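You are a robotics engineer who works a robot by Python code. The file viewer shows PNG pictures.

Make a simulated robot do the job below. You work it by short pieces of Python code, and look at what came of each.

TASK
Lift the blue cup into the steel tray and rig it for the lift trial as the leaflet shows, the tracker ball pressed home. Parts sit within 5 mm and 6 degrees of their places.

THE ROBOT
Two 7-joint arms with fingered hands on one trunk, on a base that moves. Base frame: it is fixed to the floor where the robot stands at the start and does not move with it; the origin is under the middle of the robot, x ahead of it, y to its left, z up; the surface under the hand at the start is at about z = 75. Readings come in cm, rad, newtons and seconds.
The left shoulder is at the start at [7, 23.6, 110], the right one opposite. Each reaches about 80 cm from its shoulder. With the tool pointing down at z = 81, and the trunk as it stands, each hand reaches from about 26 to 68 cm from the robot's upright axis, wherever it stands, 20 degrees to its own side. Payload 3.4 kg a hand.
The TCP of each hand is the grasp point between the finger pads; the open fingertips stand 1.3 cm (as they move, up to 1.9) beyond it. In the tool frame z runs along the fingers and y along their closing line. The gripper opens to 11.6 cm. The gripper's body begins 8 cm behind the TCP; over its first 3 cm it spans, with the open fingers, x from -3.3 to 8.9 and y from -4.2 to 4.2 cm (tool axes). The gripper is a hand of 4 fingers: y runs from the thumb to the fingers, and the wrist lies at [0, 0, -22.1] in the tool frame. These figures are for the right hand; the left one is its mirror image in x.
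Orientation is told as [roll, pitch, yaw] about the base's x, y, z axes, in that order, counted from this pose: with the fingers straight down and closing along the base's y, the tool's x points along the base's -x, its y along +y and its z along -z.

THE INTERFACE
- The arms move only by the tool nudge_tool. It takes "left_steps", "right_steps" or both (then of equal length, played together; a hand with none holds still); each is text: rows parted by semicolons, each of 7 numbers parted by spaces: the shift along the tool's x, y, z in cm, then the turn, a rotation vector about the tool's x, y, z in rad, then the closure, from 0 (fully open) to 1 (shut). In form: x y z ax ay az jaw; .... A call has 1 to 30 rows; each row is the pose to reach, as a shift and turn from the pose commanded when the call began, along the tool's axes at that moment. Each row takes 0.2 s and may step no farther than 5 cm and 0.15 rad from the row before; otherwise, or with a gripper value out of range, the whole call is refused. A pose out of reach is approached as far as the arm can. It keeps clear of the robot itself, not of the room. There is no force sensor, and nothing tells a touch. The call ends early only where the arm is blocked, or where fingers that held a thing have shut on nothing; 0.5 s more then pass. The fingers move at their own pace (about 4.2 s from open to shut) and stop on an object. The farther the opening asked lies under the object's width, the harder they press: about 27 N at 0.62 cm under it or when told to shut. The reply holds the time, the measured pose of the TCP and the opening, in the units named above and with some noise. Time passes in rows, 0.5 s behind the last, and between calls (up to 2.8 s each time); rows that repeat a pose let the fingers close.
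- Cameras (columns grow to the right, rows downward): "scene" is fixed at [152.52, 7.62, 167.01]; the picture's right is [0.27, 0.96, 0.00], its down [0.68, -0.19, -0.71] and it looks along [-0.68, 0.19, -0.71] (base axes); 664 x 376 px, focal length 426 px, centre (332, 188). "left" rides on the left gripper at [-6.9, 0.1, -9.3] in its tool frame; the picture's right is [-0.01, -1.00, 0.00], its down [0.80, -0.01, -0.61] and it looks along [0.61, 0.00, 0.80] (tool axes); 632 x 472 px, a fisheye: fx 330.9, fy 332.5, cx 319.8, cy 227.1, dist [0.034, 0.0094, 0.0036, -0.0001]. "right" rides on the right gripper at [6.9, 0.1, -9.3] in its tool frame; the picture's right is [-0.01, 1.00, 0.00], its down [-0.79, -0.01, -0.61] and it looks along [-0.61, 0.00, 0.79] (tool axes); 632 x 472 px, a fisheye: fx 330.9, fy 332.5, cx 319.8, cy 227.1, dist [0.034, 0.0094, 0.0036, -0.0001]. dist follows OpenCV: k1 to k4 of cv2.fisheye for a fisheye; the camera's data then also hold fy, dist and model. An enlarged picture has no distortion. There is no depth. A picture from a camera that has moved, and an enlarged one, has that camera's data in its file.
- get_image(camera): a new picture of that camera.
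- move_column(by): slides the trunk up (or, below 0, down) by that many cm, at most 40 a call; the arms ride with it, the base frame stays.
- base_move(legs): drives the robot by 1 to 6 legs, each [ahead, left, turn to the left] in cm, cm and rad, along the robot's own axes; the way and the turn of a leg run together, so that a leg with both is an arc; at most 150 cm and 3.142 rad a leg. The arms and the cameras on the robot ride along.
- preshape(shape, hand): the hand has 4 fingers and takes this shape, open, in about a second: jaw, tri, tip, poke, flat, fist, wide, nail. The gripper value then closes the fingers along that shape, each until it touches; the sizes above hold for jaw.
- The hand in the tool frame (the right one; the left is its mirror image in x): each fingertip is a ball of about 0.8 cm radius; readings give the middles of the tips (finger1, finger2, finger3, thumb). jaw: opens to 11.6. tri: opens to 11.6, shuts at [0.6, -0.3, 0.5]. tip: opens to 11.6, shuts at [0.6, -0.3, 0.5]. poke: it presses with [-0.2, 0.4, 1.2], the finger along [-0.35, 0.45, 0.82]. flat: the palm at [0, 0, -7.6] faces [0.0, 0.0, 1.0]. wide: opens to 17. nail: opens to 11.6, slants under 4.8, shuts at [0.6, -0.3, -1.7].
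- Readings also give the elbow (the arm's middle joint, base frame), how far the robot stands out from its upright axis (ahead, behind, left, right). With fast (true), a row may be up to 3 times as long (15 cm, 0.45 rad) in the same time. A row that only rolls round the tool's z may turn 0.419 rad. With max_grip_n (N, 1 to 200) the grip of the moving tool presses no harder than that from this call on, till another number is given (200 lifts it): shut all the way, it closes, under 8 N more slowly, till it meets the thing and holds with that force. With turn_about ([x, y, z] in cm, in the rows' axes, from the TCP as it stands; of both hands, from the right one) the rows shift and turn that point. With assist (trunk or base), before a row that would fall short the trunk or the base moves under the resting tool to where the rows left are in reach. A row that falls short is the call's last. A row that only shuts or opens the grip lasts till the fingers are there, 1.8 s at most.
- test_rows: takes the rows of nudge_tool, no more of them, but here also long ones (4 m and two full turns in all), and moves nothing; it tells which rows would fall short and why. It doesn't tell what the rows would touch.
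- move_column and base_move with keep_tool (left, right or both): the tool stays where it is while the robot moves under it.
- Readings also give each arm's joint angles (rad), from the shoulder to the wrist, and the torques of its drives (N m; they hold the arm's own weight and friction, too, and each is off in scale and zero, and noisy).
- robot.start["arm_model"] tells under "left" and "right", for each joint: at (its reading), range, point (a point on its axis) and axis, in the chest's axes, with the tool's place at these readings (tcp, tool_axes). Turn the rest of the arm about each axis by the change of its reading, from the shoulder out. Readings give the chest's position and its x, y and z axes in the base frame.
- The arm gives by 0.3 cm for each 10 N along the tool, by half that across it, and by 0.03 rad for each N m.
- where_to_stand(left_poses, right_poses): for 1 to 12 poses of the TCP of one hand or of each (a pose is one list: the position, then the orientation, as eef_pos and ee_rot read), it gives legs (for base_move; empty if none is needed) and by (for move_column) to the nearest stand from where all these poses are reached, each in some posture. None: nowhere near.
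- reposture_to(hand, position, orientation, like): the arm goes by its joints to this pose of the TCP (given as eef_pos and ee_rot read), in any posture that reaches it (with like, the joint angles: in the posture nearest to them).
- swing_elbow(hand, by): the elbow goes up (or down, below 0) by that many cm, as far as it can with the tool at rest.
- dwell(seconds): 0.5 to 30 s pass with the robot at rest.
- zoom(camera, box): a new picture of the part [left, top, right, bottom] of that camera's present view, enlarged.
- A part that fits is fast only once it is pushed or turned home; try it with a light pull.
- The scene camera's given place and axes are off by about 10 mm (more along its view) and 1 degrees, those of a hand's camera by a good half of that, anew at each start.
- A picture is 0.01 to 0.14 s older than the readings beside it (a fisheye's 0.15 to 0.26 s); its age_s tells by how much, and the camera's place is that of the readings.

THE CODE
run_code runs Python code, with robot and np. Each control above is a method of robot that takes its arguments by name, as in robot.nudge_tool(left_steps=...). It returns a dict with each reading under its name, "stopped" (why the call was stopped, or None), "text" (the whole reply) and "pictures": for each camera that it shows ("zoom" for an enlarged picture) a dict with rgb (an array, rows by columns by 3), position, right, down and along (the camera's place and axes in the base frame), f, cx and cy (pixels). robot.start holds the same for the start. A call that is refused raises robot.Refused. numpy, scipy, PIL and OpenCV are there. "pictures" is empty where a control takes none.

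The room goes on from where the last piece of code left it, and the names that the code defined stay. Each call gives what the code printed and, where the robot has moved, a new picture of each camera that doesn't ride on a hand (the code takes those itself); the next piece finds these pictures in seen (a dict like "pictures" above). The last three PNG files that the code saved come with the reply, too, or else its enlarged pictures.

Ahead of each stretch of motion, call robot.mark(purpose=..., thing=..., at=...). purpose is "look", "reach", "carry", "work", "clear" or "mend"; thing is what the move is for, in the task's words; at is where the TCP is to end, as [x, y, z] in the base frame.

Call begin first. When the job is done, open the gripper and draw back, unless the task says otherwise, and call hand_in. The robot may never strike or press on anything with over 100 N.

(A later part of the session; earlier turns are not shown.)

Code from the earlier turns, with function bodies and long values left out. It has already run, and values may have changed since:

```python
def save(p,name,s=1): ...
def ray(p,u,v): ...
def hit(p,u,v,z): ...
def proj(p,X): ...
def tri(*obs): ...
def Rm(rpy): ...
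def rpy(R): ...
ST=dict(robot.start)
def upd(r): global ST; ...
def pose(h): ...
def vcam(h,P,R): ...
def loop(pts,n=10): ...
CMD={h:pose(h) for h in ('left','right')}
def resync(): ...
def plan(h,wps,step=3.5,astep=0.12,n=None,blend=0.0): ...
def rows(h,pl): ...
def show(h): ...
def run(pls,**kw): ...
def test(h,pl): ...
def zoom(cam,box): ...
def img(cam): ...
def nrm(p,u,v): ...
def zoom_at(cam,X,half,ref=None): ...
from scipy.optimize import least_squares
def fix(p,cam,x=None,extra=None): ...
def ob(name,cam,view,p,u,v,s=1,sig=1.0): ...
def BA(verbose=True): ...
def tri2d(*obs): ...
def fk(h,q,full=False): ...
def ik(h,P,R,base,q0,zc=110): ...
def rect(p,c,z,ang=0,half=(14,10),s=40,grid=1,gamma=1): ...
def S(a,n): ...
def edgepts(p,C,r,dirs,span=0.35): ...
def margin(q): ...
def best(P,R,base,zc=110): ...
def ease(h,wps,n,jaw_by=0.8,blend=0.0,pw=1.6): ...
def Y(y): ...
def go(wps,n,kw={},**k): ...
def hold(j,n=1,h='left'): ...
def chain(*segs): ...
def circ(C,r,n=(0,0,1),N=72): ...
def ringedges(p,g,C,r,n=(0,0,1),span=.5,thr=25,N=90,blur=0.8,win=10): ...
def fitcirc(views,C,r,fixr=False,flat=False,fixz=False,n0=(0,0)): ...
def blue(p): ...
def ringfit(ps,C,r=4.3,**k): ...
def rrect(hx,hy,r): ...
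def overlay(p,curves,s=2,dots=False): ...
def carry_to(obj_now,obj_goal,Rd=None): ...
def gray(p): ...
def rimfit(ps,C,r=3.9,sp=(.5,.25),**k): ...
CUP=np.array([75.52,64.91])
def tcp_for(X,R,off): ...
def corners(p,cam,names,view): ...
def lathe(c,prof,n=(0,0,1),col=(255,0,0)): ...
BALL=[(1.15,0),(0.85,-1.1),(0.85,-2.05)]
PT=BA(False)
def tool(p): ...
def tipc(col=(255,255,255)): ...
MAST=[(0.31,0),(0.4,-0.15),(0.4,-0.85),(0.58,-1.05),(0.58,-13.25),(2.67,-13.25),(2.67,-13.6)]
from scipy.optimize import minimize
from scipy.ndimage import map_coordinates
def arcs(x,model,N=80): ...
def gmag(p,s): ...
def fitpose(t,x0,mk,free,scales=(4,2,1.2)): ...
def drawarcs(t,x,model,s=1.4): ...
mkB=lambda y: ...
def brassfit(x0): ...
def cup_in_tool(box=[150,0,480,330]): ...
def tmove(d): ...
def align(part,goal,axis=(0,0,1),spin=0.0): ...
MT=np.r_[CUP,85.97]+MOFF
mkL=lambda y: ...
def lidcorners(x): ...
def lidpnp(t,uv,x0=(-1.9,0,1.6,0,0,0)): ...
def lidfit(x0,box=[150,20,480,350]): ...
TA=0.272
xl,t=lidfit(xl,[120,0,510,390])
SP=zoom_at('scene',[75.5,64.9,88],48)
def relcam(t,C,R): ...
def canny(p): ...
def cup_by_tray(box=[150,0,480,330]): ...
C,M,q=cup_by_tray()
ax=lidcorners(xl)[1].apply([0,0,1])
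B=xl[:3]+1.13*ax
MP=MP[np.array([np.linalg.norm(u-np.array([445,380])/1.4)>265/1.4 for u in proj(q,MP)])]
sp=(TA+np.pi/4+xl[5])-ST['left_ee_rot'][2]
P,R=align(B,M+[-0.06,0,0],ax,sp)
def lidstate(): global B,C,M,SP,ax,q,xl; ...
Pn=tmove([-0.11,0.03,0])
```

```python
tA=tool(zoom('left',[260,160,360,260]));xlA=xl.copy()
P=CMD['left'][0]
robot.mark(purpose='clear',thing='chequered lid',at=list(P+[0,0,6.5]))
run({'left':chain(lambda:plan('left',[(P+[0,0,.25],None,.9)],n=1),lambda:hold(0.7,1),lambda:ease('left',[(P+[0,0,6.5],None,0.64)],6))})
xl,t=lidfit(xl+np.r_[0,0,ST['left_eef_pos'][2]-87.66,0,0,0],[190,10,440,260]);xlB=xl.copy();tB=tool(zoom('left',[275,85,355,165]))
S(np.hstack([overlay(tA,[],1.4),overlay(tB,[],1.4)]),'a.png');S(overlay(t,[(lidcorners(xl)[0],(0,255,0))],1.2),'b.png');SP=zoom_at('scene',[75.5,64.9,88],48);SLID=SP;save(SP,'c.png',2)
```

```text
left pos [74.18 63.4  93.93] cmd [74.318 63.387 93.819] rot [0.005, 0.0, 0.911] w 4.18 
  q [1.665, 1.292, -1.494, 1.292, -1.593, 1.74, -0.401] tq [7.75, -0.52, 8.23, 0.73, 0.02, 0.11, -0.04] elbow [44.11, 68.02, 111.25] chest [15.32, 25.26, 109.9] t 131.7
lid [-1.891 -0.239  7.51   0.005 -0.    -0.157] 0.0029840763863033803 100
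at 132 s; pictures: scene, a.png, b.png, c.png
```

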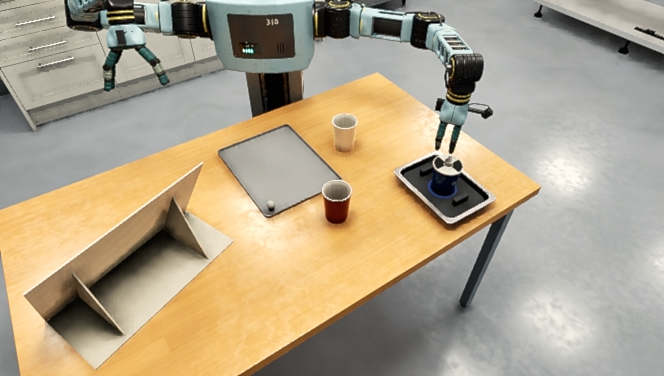

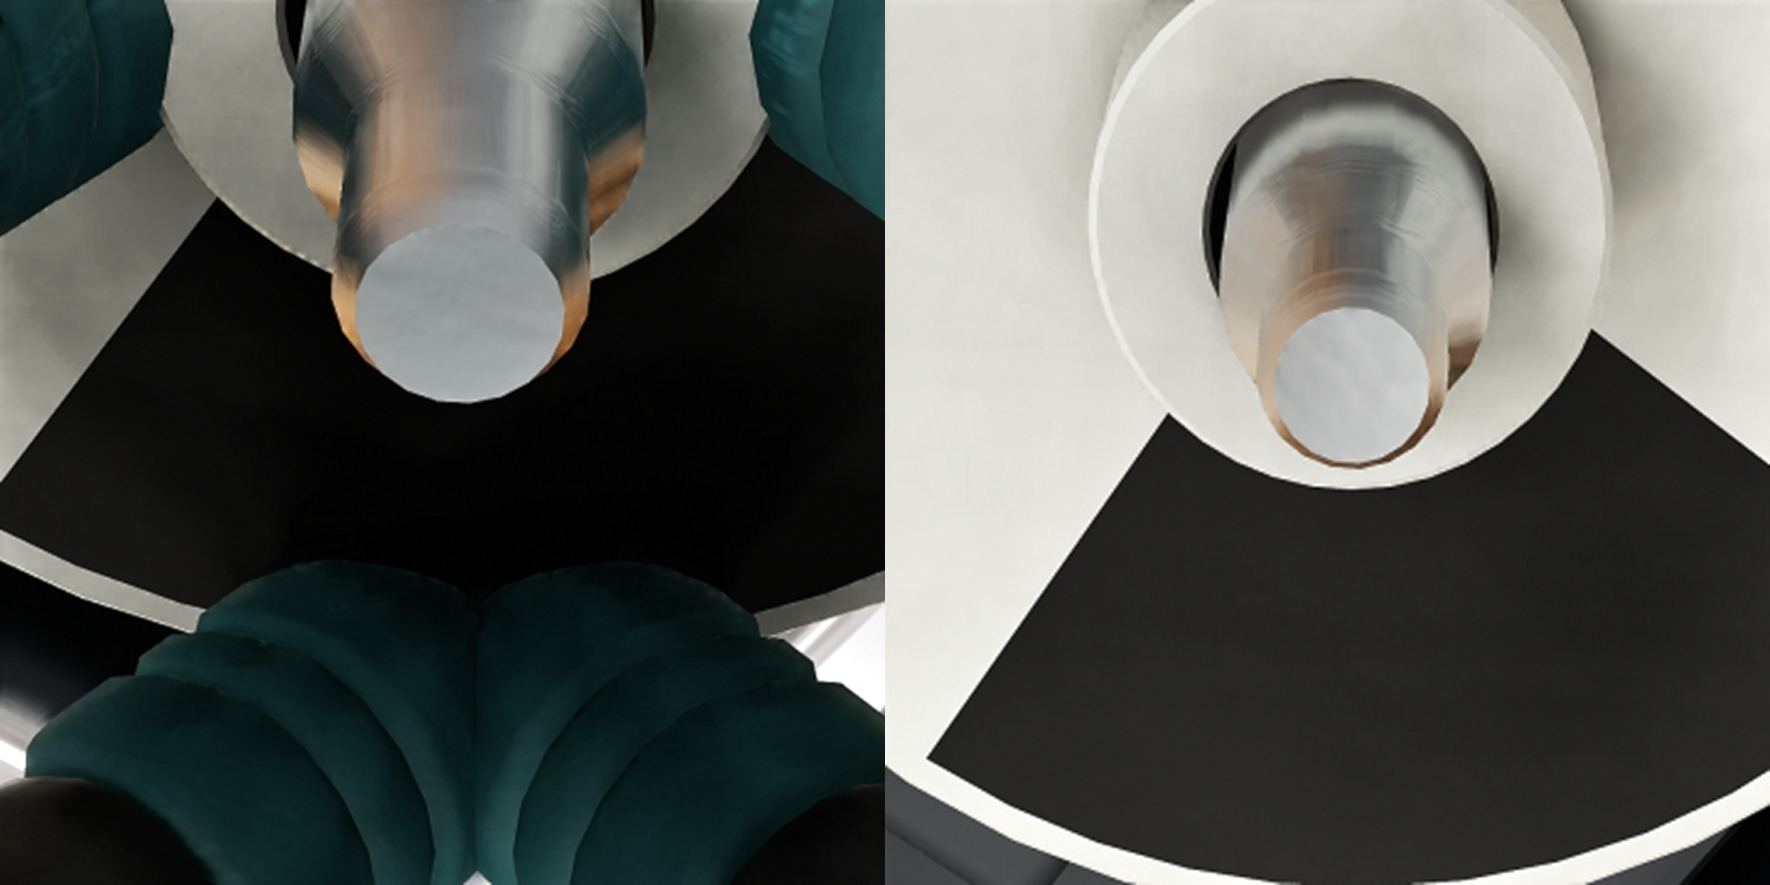

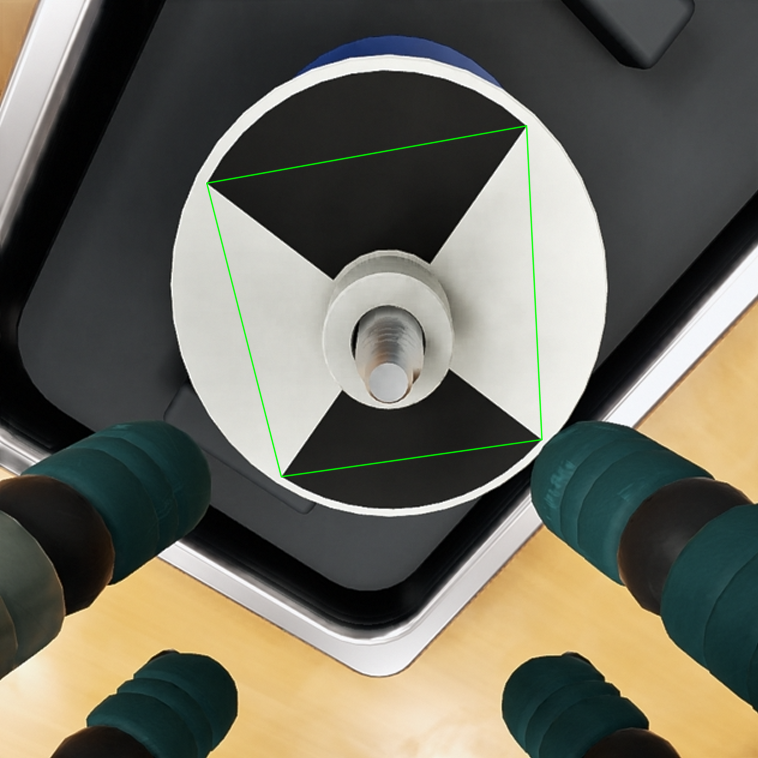

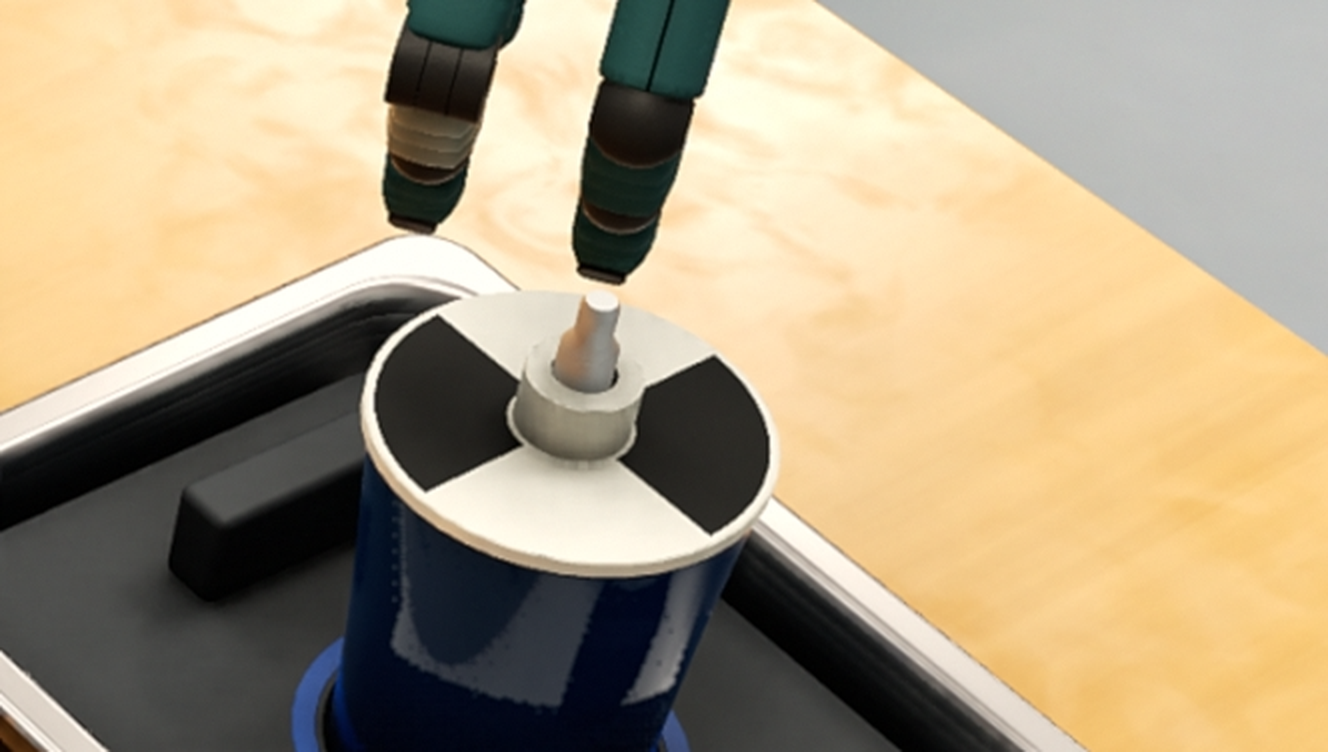

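```python
def lidcam(t,x): return relcam(t,x[:3],lidcorners(x)[1].inv().as_matrix())
ML,e=tri((lidcam(tA,xlA),460/1.4,315/1.4),(lidcam(tB,xlB),466/1.4,387/1.4));print('mast tip in lid frame',ML,e)
P=tcp_for([*PT['ball'][:2],77.5],Y(0.91),[-1.88,-0.02,0.45])
pl=ease('left',[([67,28,93],Y(.91),.63),(P+[0,0,7],None,.63),(P,None,.63)],19,blend=1.0)
r=robot.test_rows(left_steps=rows('left',pl));print(r['text'])
if r['text'].startswith('every row'):
    robot.mark(purpose='reach',thing='tracker ball',at=list(P))
    run({'left':pl});print(ST['left_fingertips'])
    t=tool(zoom('left',[240,95,390,245]));P,R=pose('left');c=R.T@(PT['ball']-P);print(c)
    S(np.hstack([overlay(t,[],1.4),overlay(t,[(circ(c,1.2,c-t['position']),(0,255,0))]+lathe(c,BALL[1:],(0,0,-1)),1.4)]),'a.png');SP=zoom_at('scene',PT['ball'],48);save(SP,'b.png',1.5)
```

```text
mast tip in lid frame [ 0.065 -0.012 -3.276] [0.0, 0.0]
every row is in reach
left fingertips at the last pose, as now bent (base frame): [[66.8, 16.2, 77.5], [64.4, 13.3, 77.5], [68.9, 9.8, 77.5], [71.3, 12.7, 77.4]]
left pos [67.78 12.95 78.  ] cmd [67.848 12.93  77.95 ] rot [0.003, -0.004, 0.91] w 4.24 
  q [1.421, 0.134, -1.651, 1.073, -1.66, 1.412, 0.553] tq [11.66, -0.46, 7.32, 0.98, 0.06, 0.06, -0.04] elbow [54.3, 40.21, 105.19] chest [15.36, 25.0, 109.5] t 136.7
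[[-1.83, 2.95, 0.46], [1.91, 3.06, 0.38], [1.85, -2.92, 0.39], [-1.91, -2.91, 0.55]]
[-1.904 -0.088  0.584]
at 137 s; pictures: scene, a.png, b.png
```

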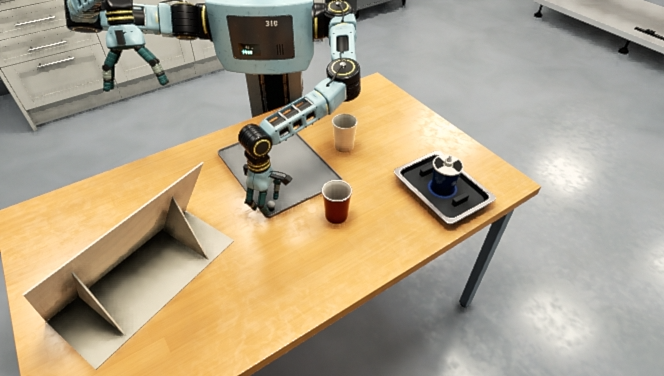

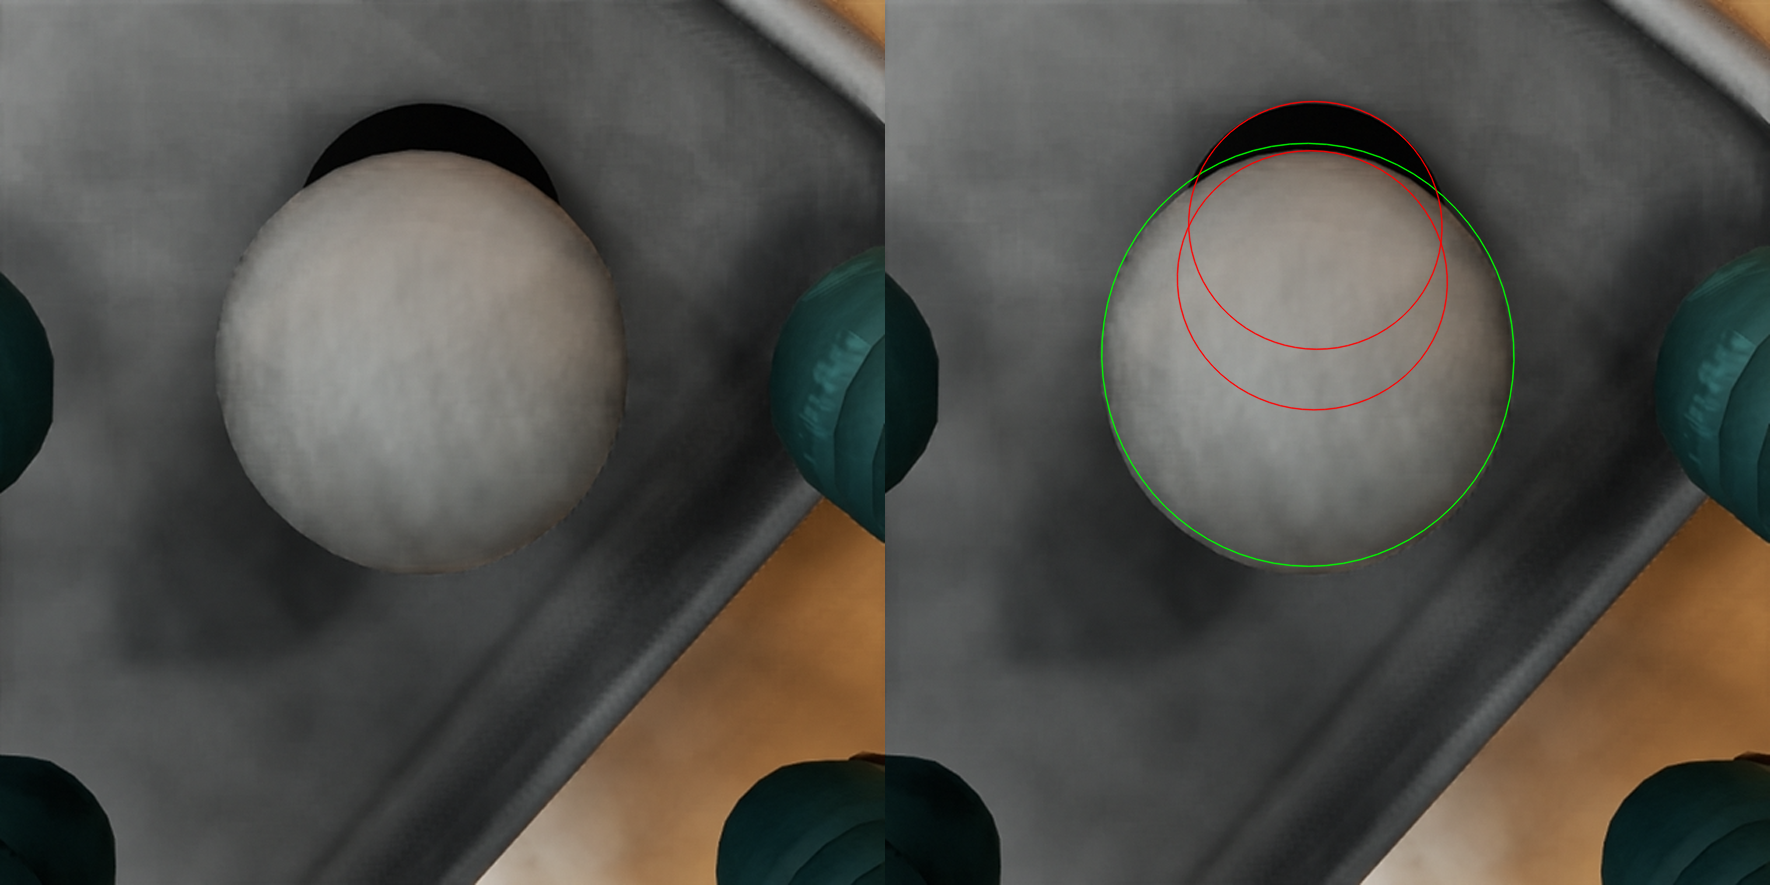

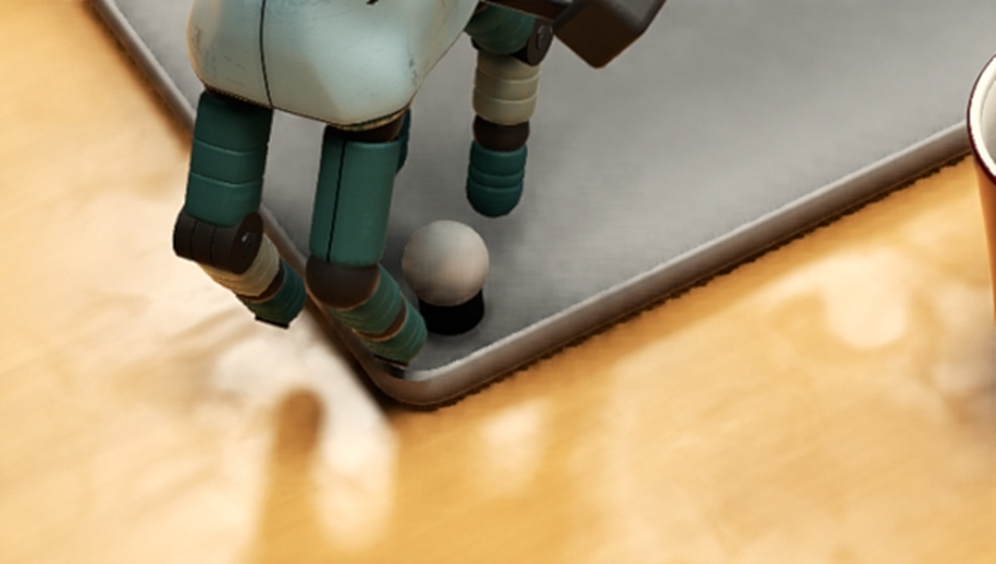

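```python
def ballpts(t,x):
    c=x[:3];d=c-t['position'];D=np.linalg.norm(d);r=1.2
    sil=circ(c-d*(r/D)**2,r*np.sqrt(1-(r/D)**2),d,100);sil=sil[np.abs(sil[:,1]-c[1])<1.08]
    return sil,arcs(x,[(x[5],x[6],1.1)],50)[0]
def ballfit(x0,free=(3,4),t=None):
    t=t or tool(zoom('left',[240,95,390,245]));x=np.array(x0,float)
    for part,fr in ((0,[0,1,2]),(1,list(free))):
        for s in (8,4,2,1.2):
            g=gmag(t,s)
            def f(v):
                y=x.copy();y[fr]=v;uv=proj(t,ballpts(t,y)[part])-.5;return -map_coordinates(g,[uv[:,1],uv[:,0]],order=1).mean()
            if s==8 and part==1: continue
            v=x[fr];x[fr]=minimize(f,v,method='Nelder-Mead',options=dict(initial_simplex=np.vstack([v,v+np.eye(len(v))*.006*s]),xatol=1e-4,fatol=1e-4)).x
    print('ball',x);return x,t
def drawball(t,x,extra=[]): return overlay(t,[(A,(0,255,255)) for A in ballpts(t,x)]+extra,1.4,dots=True)
xs,t0=ballfit([-1.87,-0.08,.58,0.003,0,.88,2.0],(5,6),t)
run({'left':hold(1,1)},max_grip_n=14);print(ST['left_fingertips'])
xs2,t=ballfit(xs)
S(np.hstack([drawball(t0,xs),drawball(t,xs2)]),'a.png');SP=zoom_at('scene',PT['ball'],48);save(SP,'b.png',1.5)
```

```text
ball [-1.846 -0.081  0.605  0.003  0.     0.902  2.033]
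left pos [67.79 12.96 78.01] cmd [67.848 12.93  77.95 ] rot [0.003, -0.004, 0.91] w 1.16 
  q [1.421, 0.134, -1.651, 1.073, -1.66, 1.412, 0.553] tq [11.19, -0.73, 7.32, 0.8, 0.03, 0.03, -0.04] elbow [54.3, 40.21, 105.19] chest [15.36, 25.01, 109.5] t 140.2
[[-1.88, 1.65, 0.62], [1.95, 0.33, 0.46], [1.95, -0.62, 0.48], [-1.92, -1.61, 0.41]]
ball [-1.735  0.094  0.614 -0.001 -0.004  0.902  2.033]
at 140 s; pictures: scene, a.png, b.png
```

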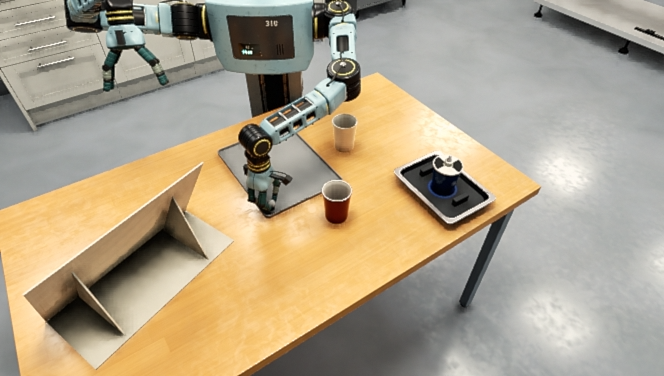

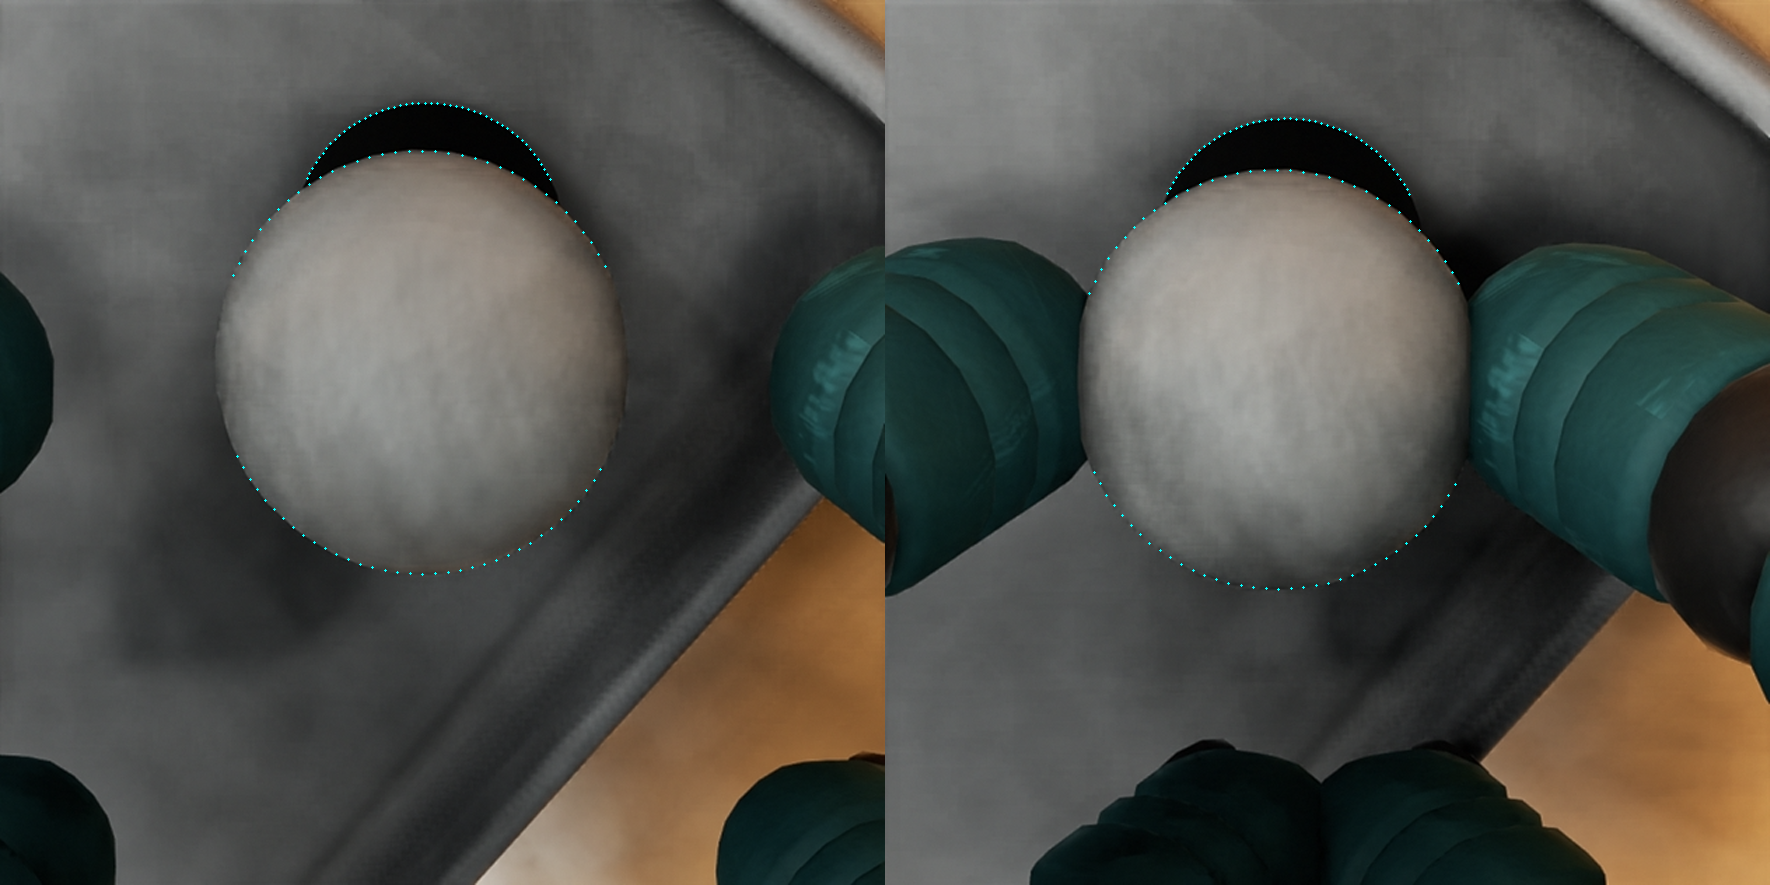

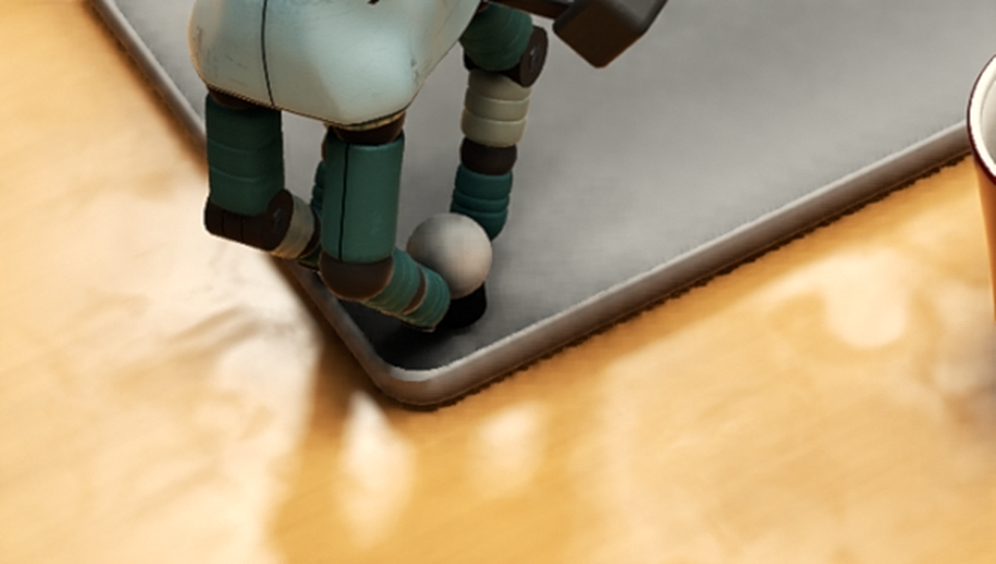

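```python
P0=CMD['left'][0];P=tcp_for(MT+[0,0,0.9],Y(0.91),xs2[:3]+[0,0,2.03])
robot.mark(purpose='carry',thing='tracker ball',at=list(P))
go([(P0+[0,0,2.0],None,1)],3,kw=dict(max_grip_n=22));print(ST['left_fingertips'])
xs3,t=ballfit(xs2);S(drawball(t,xs3),'a.png')
def ballstate(pic=True):
    global xs3,xl,M,B,ax,SP
    xs3,t=ballfit(xs3);P,R=pose('left');c=R.T@(np.r_[CUP+[-.1,-.05],86.35]-P);dn=R.T@np.array([0,0,-1.])
    xl,tl=lidfit(np.r_[c,-dn[1],dn[0],ST['left_ee_rot'][2]-0.911-0.157],[170,10,460,300])
    M=xl[:3]+lidcorners(xl)[1].apply(ML);ax=np.r_[xs3[3:5],1];ax/=np.linalg.norm(ax);B=xs3[:3]+xs3[6]*ax
    print('tip',M,'socket',B,'err',M-B,'tips',ST['left_fingertips'])
    if pic:
        S(np.hstack([drawball(t,xs3),overlay(tl,[(lidcorners(xl)[0],(0,255,0)),(circ(M,.31),(255,0,0))],1.4)]),'a.png');SP=zoom_at('scene',[75.5,64.9,88],48);save(SP,'b.png',2)
if np.abs(xs3[:3]-xs2[:3]).max()<0.16 and np.abs(xs3[3:5]).max()<0.12:
    go([(P0+[0,2,14],None,1),([70,35,P[2]+2.5],None,1),(P+[-0.3,-1.5,2.7],None,1),(P,None,1)],22,blend=1.0)
    ballstate()
```

```text
left pos [67.82 12.96 79.91] cmd [67.848 12.93  79.95 ] rot [0.003, -0.004, 0.91] w 1.15 
  q [1.452, 0.143, -1.635, 1.094, -1.642, 1.445, 0.559] tq [11.7, -0.54, 7.51, 0.94, 0.04, 0.12, -0.03] elbow [54.61, 39.99, 106.22] chest [15.36, 25.0, 109.5] t 141.3
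[[-1.92, 1.8, 0.41], [1.87, 0.25, 0.49], [1.95, -0.62, 0.48], [-1.92, -1.47, 0.25]]
ball [-1.738  0.099  0.5   -0.    -0.029  0.902  2.033]
left pos [74.44 63.44 93.21] cmd [74.532 63.415 93.243] rot [0.001, -0.004, 0.91] w 1.16 
  q [1.607, 1.288, -1.44, 1.288, -1.611, 1.731, -0.403] tq [7.59, -0.49, 7.98, 0.81, 0.06, 0.06, -0.07] elbow [44.42, 67.96, 110.88] chest [15.19, 25.22, 109.84] t 147.0
ball [-1.981  0.095 -0.198  0.017 -0.045  0.902  2.033]
lid [-1.709 -0.028  7.11  -0.021  0.016 -0.155] 0.0022978613469057667 64
tip [-1.697 -0.12   3.834] socket [-1.946  0.005  1.833] err [ 0.249 -0.125  2.002] tips [[-1.92, 1.8, 0.41], [1.87, 0.25, 0.49], [1.95, -0.62, 0.48], [-1.92, -1.47, 0.25]]
at 147 s; pictures: scene, a.png, b.png
```

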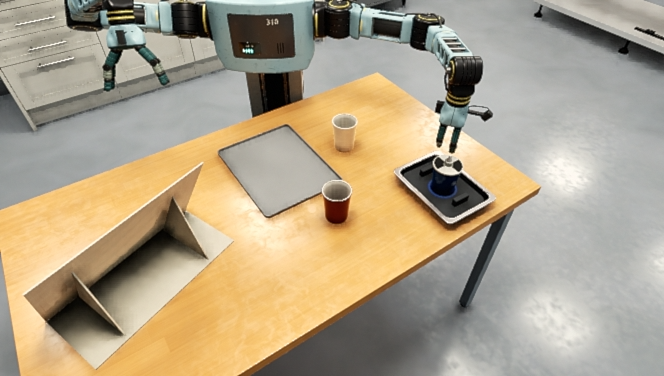

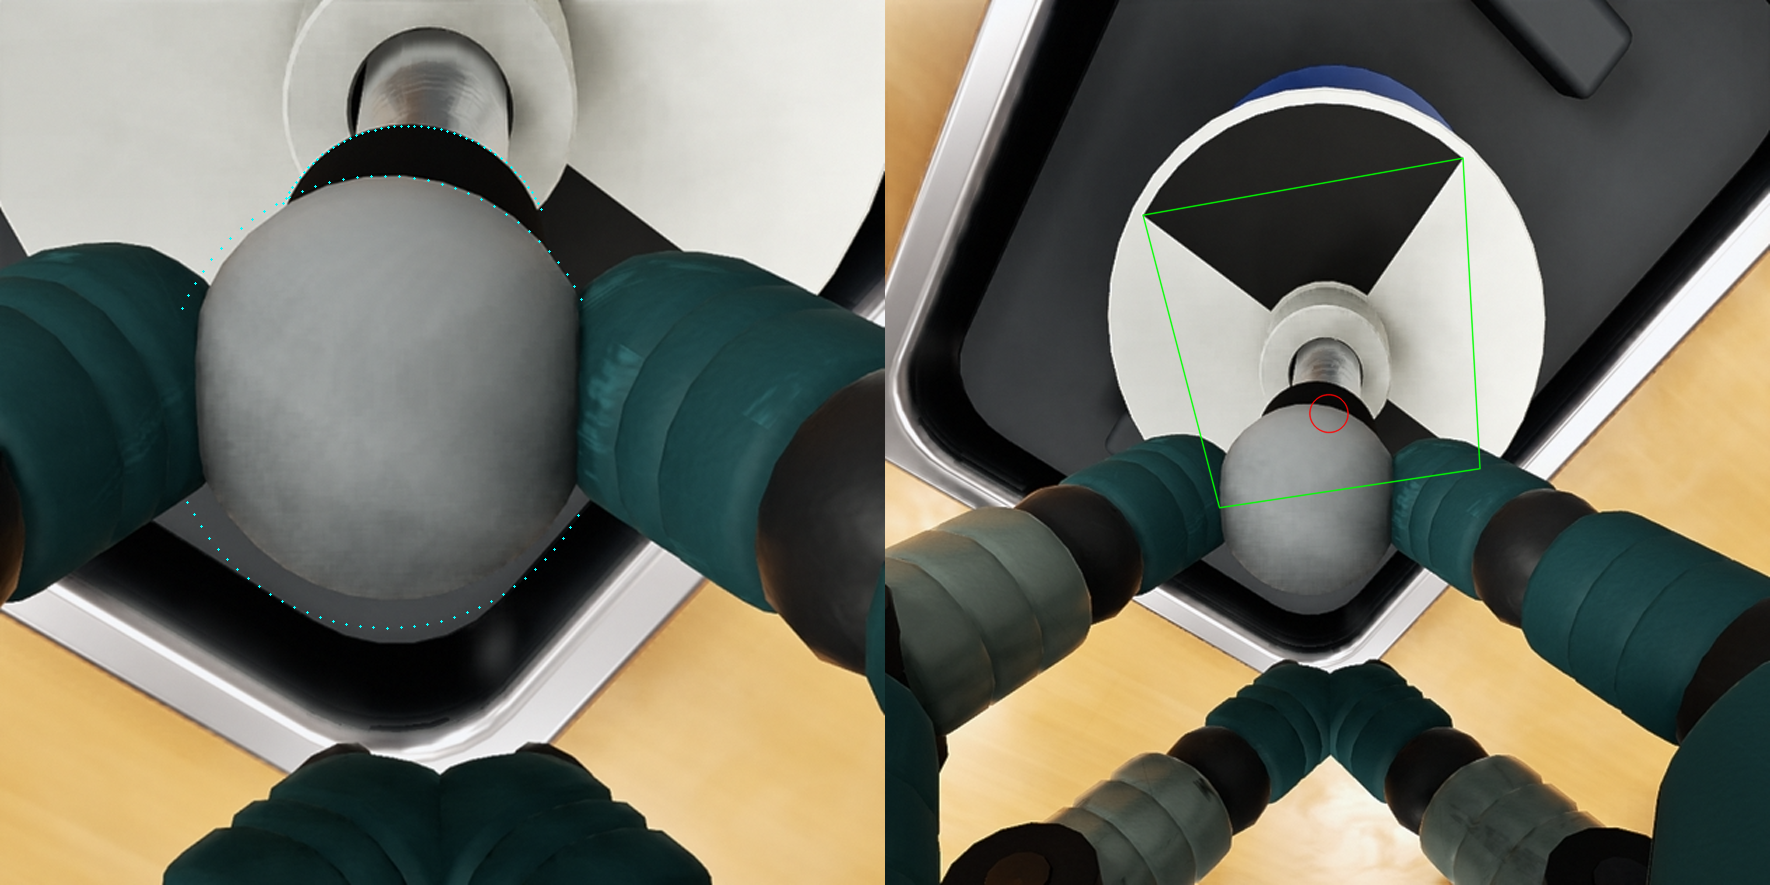

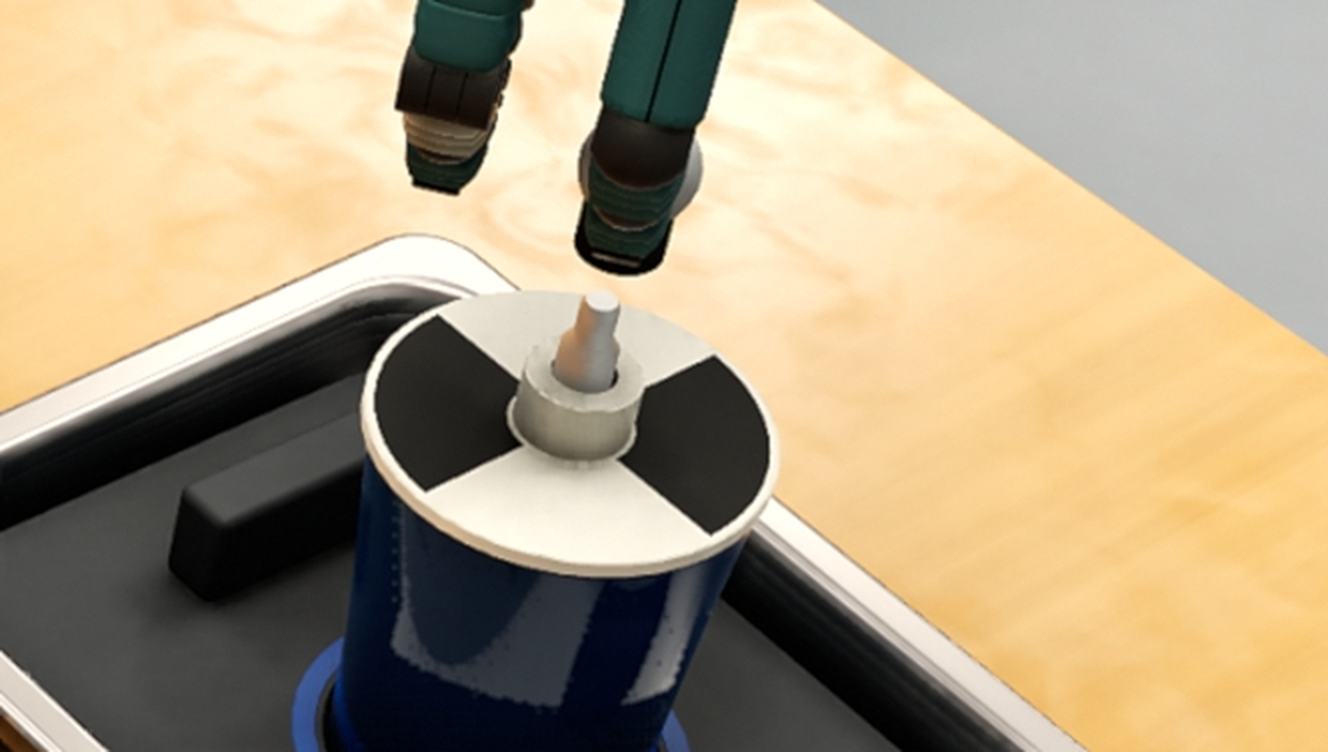

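```python
import inspect
_ls=least_squares
def lidfit2(x0,box=[170,10,460,300]):
    global least_squares
    x0=np.array(x0,float)
    def ls(f,x,**k):
        s=_ls(lambda v:f(np.r_[v[:3],x0[3:5],v[3]]),np.r_[x[:3],x[5]],**k);s.x=np.r_[s.x[:3],x0[3:5],s.x[3]];return s
    least_squares=ls
    try: return lidfit(x0,box)
    finally: least_squares=_ls
def tilt_of(rot): dn=Rm(rot).T@np.array([0,0,-1.]);return np.array([-dn[1],dn[0]])
print(tilt_of([0.005,0,.913]),xlA[3:5],xlB[3:5])
xa=xlA.copy();xa[3:5]=tilt_of([0.005,0,.913]);xb_=xlB.copy();xb_[3:5]=xa[3:5]
ML,e=tri((lidcam(tA,xa),460/1.4,315/1.4),(lidcam(tB,xb_),466/1.4,387/1.4));print(ML,e,hit(lidcam(tB,xb_),466/1.4,387/1.4,-3.33))
def ballfit(x0,free=(3,4),t=None,scales=(2.5,1.2)):
    t=t or tool(zoom('left',[240,95,390,245]));x=np.array(x0,float)
    for part,fr in ((0,[0,1,2]),(1,list(free))):
        for s in scales:
            g=gmag(t,s)
            def f(v):
                y=x.copy();y[fr]=v;uv=proj(t,ballpts(t,y)[part])-.5;return -np.log(map_coordinates(g,[uv[:,1],uv[:,0]],order=1,cval=2)).mean()
            v=x[fr]
            if s==scales[0]:
                gr=np.arange(-.24,.25,.02) if part==0 else np.arange(-.12,.125,.01)
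                v=min([v+np.r_[a,b,np.zeros(len(v)-2)] for a in gr for b in gr],key=f)
            x[fr]=minimize(f,v,method='Nelder-Mead',options=dict(initial_simplex=np.vstack([v,v+np.eye(len(v))*.006*s]),xatol=1e-4,fatol=1e-5)).x
    print('ball',x[:5]);return x,t
def ballstate(pic=True):
    global xs3,xl,M,B,ax,SP
    xs3,t=ballfit(xs3);P,R=pose('left');c=R.T@(np.r_[CUP+[-.1,-.05],86.25]-P)
    xl,tl=lidfit2(np.r_[c,tilt_of(ST['left_ee_rot']),ST['left_ee_rot'][2]-0.911-0.157])
    M=xl[:3]+lidcorners(xl)[1].apply(ML);ax=np.r_[xs3[3:5],1];ax/=np.linalg.norm(ax);B=xs3[:3]+xs3[6]*ax
    print('tip',M,'socket',B,'err',M-B,'tips',ST['left_fingertips'])
    if pic:
        S(np.hstack([drawball(t,xs3,lathe(M,MAST[3:4]+[(.66,-1.95),(1.2,-1.97)],-lidcorners(xl)[1].apply([0,0,1]))),overlay(tl,[(lidcorners(xl)[0],(0,255,0)),(circ(M,.31),(255,0,0))],1.4)]),'a.png');SP=zoom_at('scene',[75.5,64.9,88],48);save(SP,'b.png',2)
xs3=np.array([-1.738,0.099,0.5,0,-0.029,0.902,2.033]);ballstate()
ps_=fix(SP,'scene');tip=hit(ps_,602/2,301/2,89.68);R=pose('left')[1]
cc=[(circ(tip+R@(B-M),.9),(255,0,0)),(circ(tip+R@(xs3[:3]-M),1.2,tip-ps_['position']),(255,0,0)),(circ(tip,.31),(0,255,0))]
S(overlay(ps_,cc,5)[200:1000,1200:2000],'b.png')
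```

```text
[0.005 0.   ] [ 0.003 -0.004] [ 0.005 -0.   ]
[ 0.054 -0.018 -3.316] [0.0, 0.0] [ 0.049 -0.018 -3.33 ]
ball [-1.739  0.09   0.496  0.001 -0.028]
lid [-1.709 -0.027  7.114  0.001  0.004 -0.158] 0.002271446260328556 64
tip [-1.672 -0.051  3.798] socket [-1.737  0.034  2.528] err [ 0.065 -0.084  1.27 ] tips [[-1.92, 1.8, 0.41], [1.87, 0.25, 0.49], [1.95, -0.62, 0.48], [-1.92, -1.47, 0.25]]
at 147 s; pictures: a.png, b.png
```

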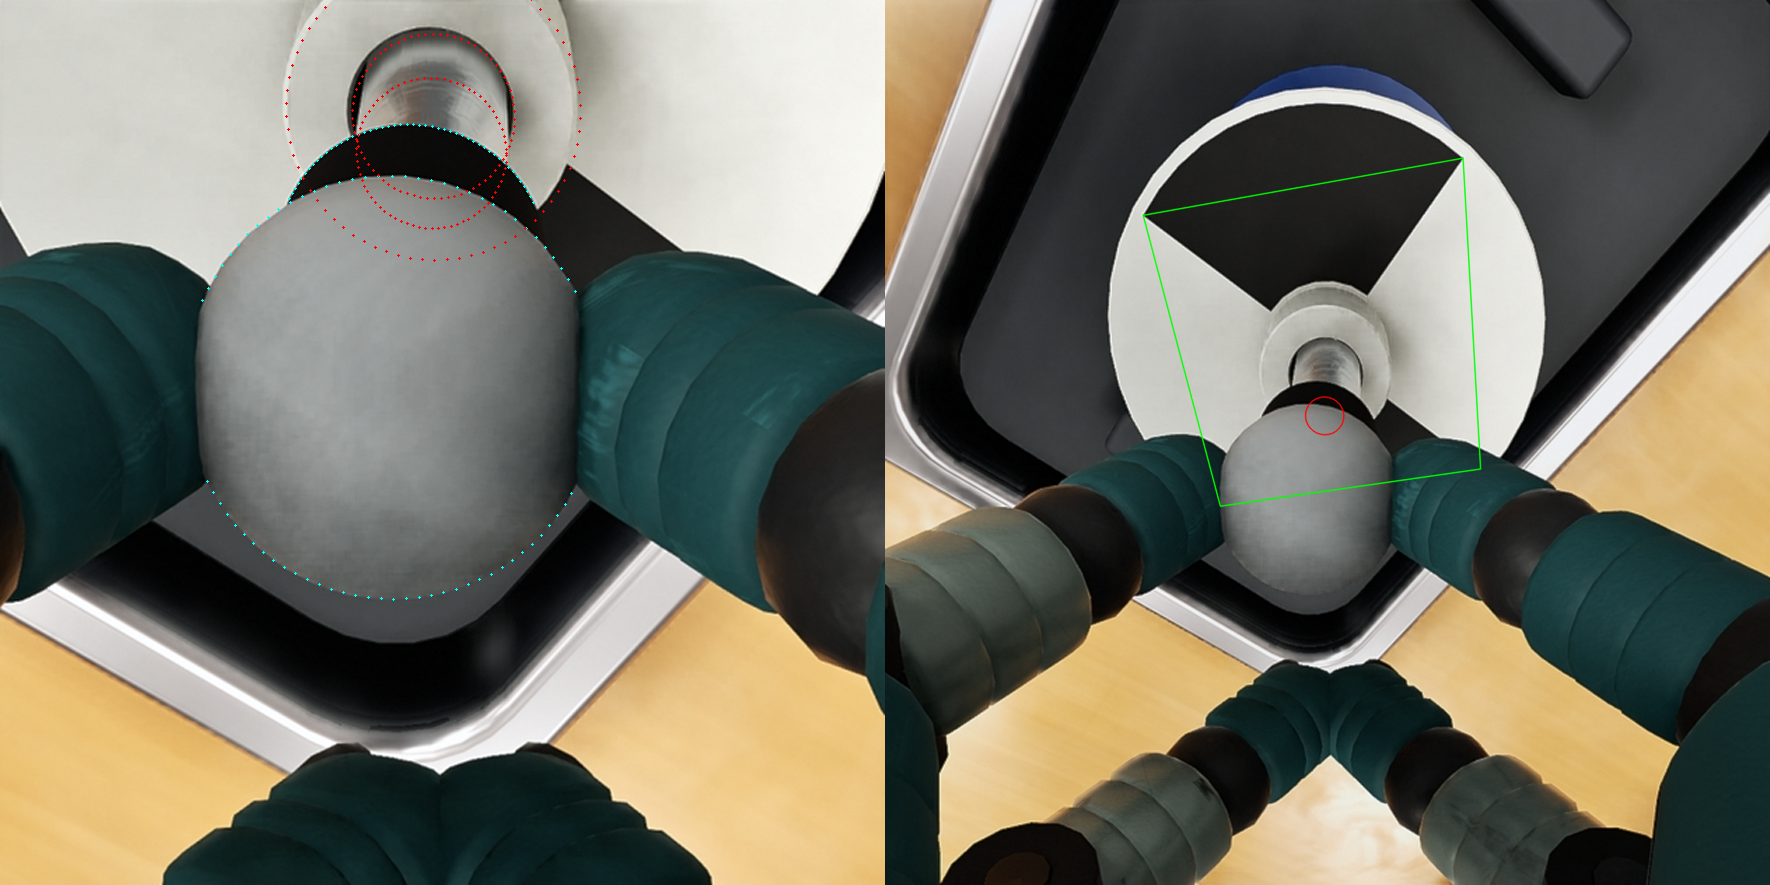

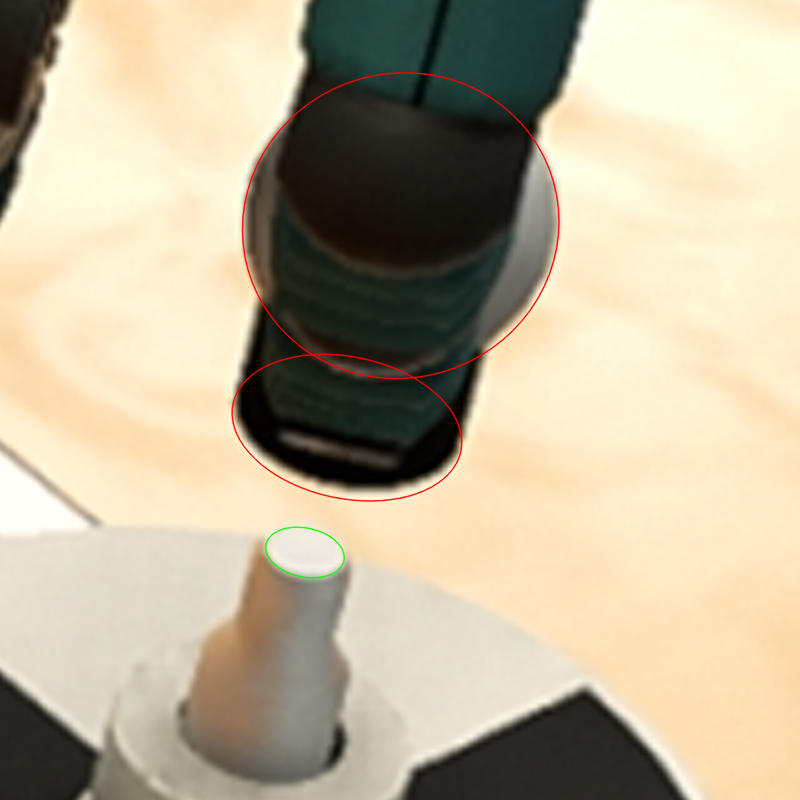

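```python
P,R=align(B,M+[-0.03,0,0],ax)
robot.mark(purpose='carry',thing='tracker ball',at=list(P))
go([(P+[0,0,0.1],R,1)],4)
ballstate()
```

```text
left pos [74.42 63.4  92.22] cmd [74.635 63.299 92.076] rot [0.033, 0.001, 0.911] w 1.16 
  q [1.588, 1.262, -1.452, 1.258, -1.618, 1.728, -0.408] tq [7.87, -0.7, 7.72, 0.62, -0.02, 0.08, -0.09] elbow [44.98, 68.02, 110.75] chest [15.2, 25.23, 109.84] t 148.3
ball [-1.74   0.082  0.492  0.001 -0.026]
lid [-1.733 -0.03   6.011  0.033 -0.001 -0.159] 0.0019069904117558177 59
tip [-1.68   0.053  2.696] socket [-1.738  0.029  2.524] err [0.058 0.023 0.171] tips [[-1.92, 1.8, 0.41], [1.87, 0.25, 0.49], [1.95, -0.62, 0.48], [-1.92, -1.47, 0.25]]
at 148 s; pictures: scene, a.png, b.png
```

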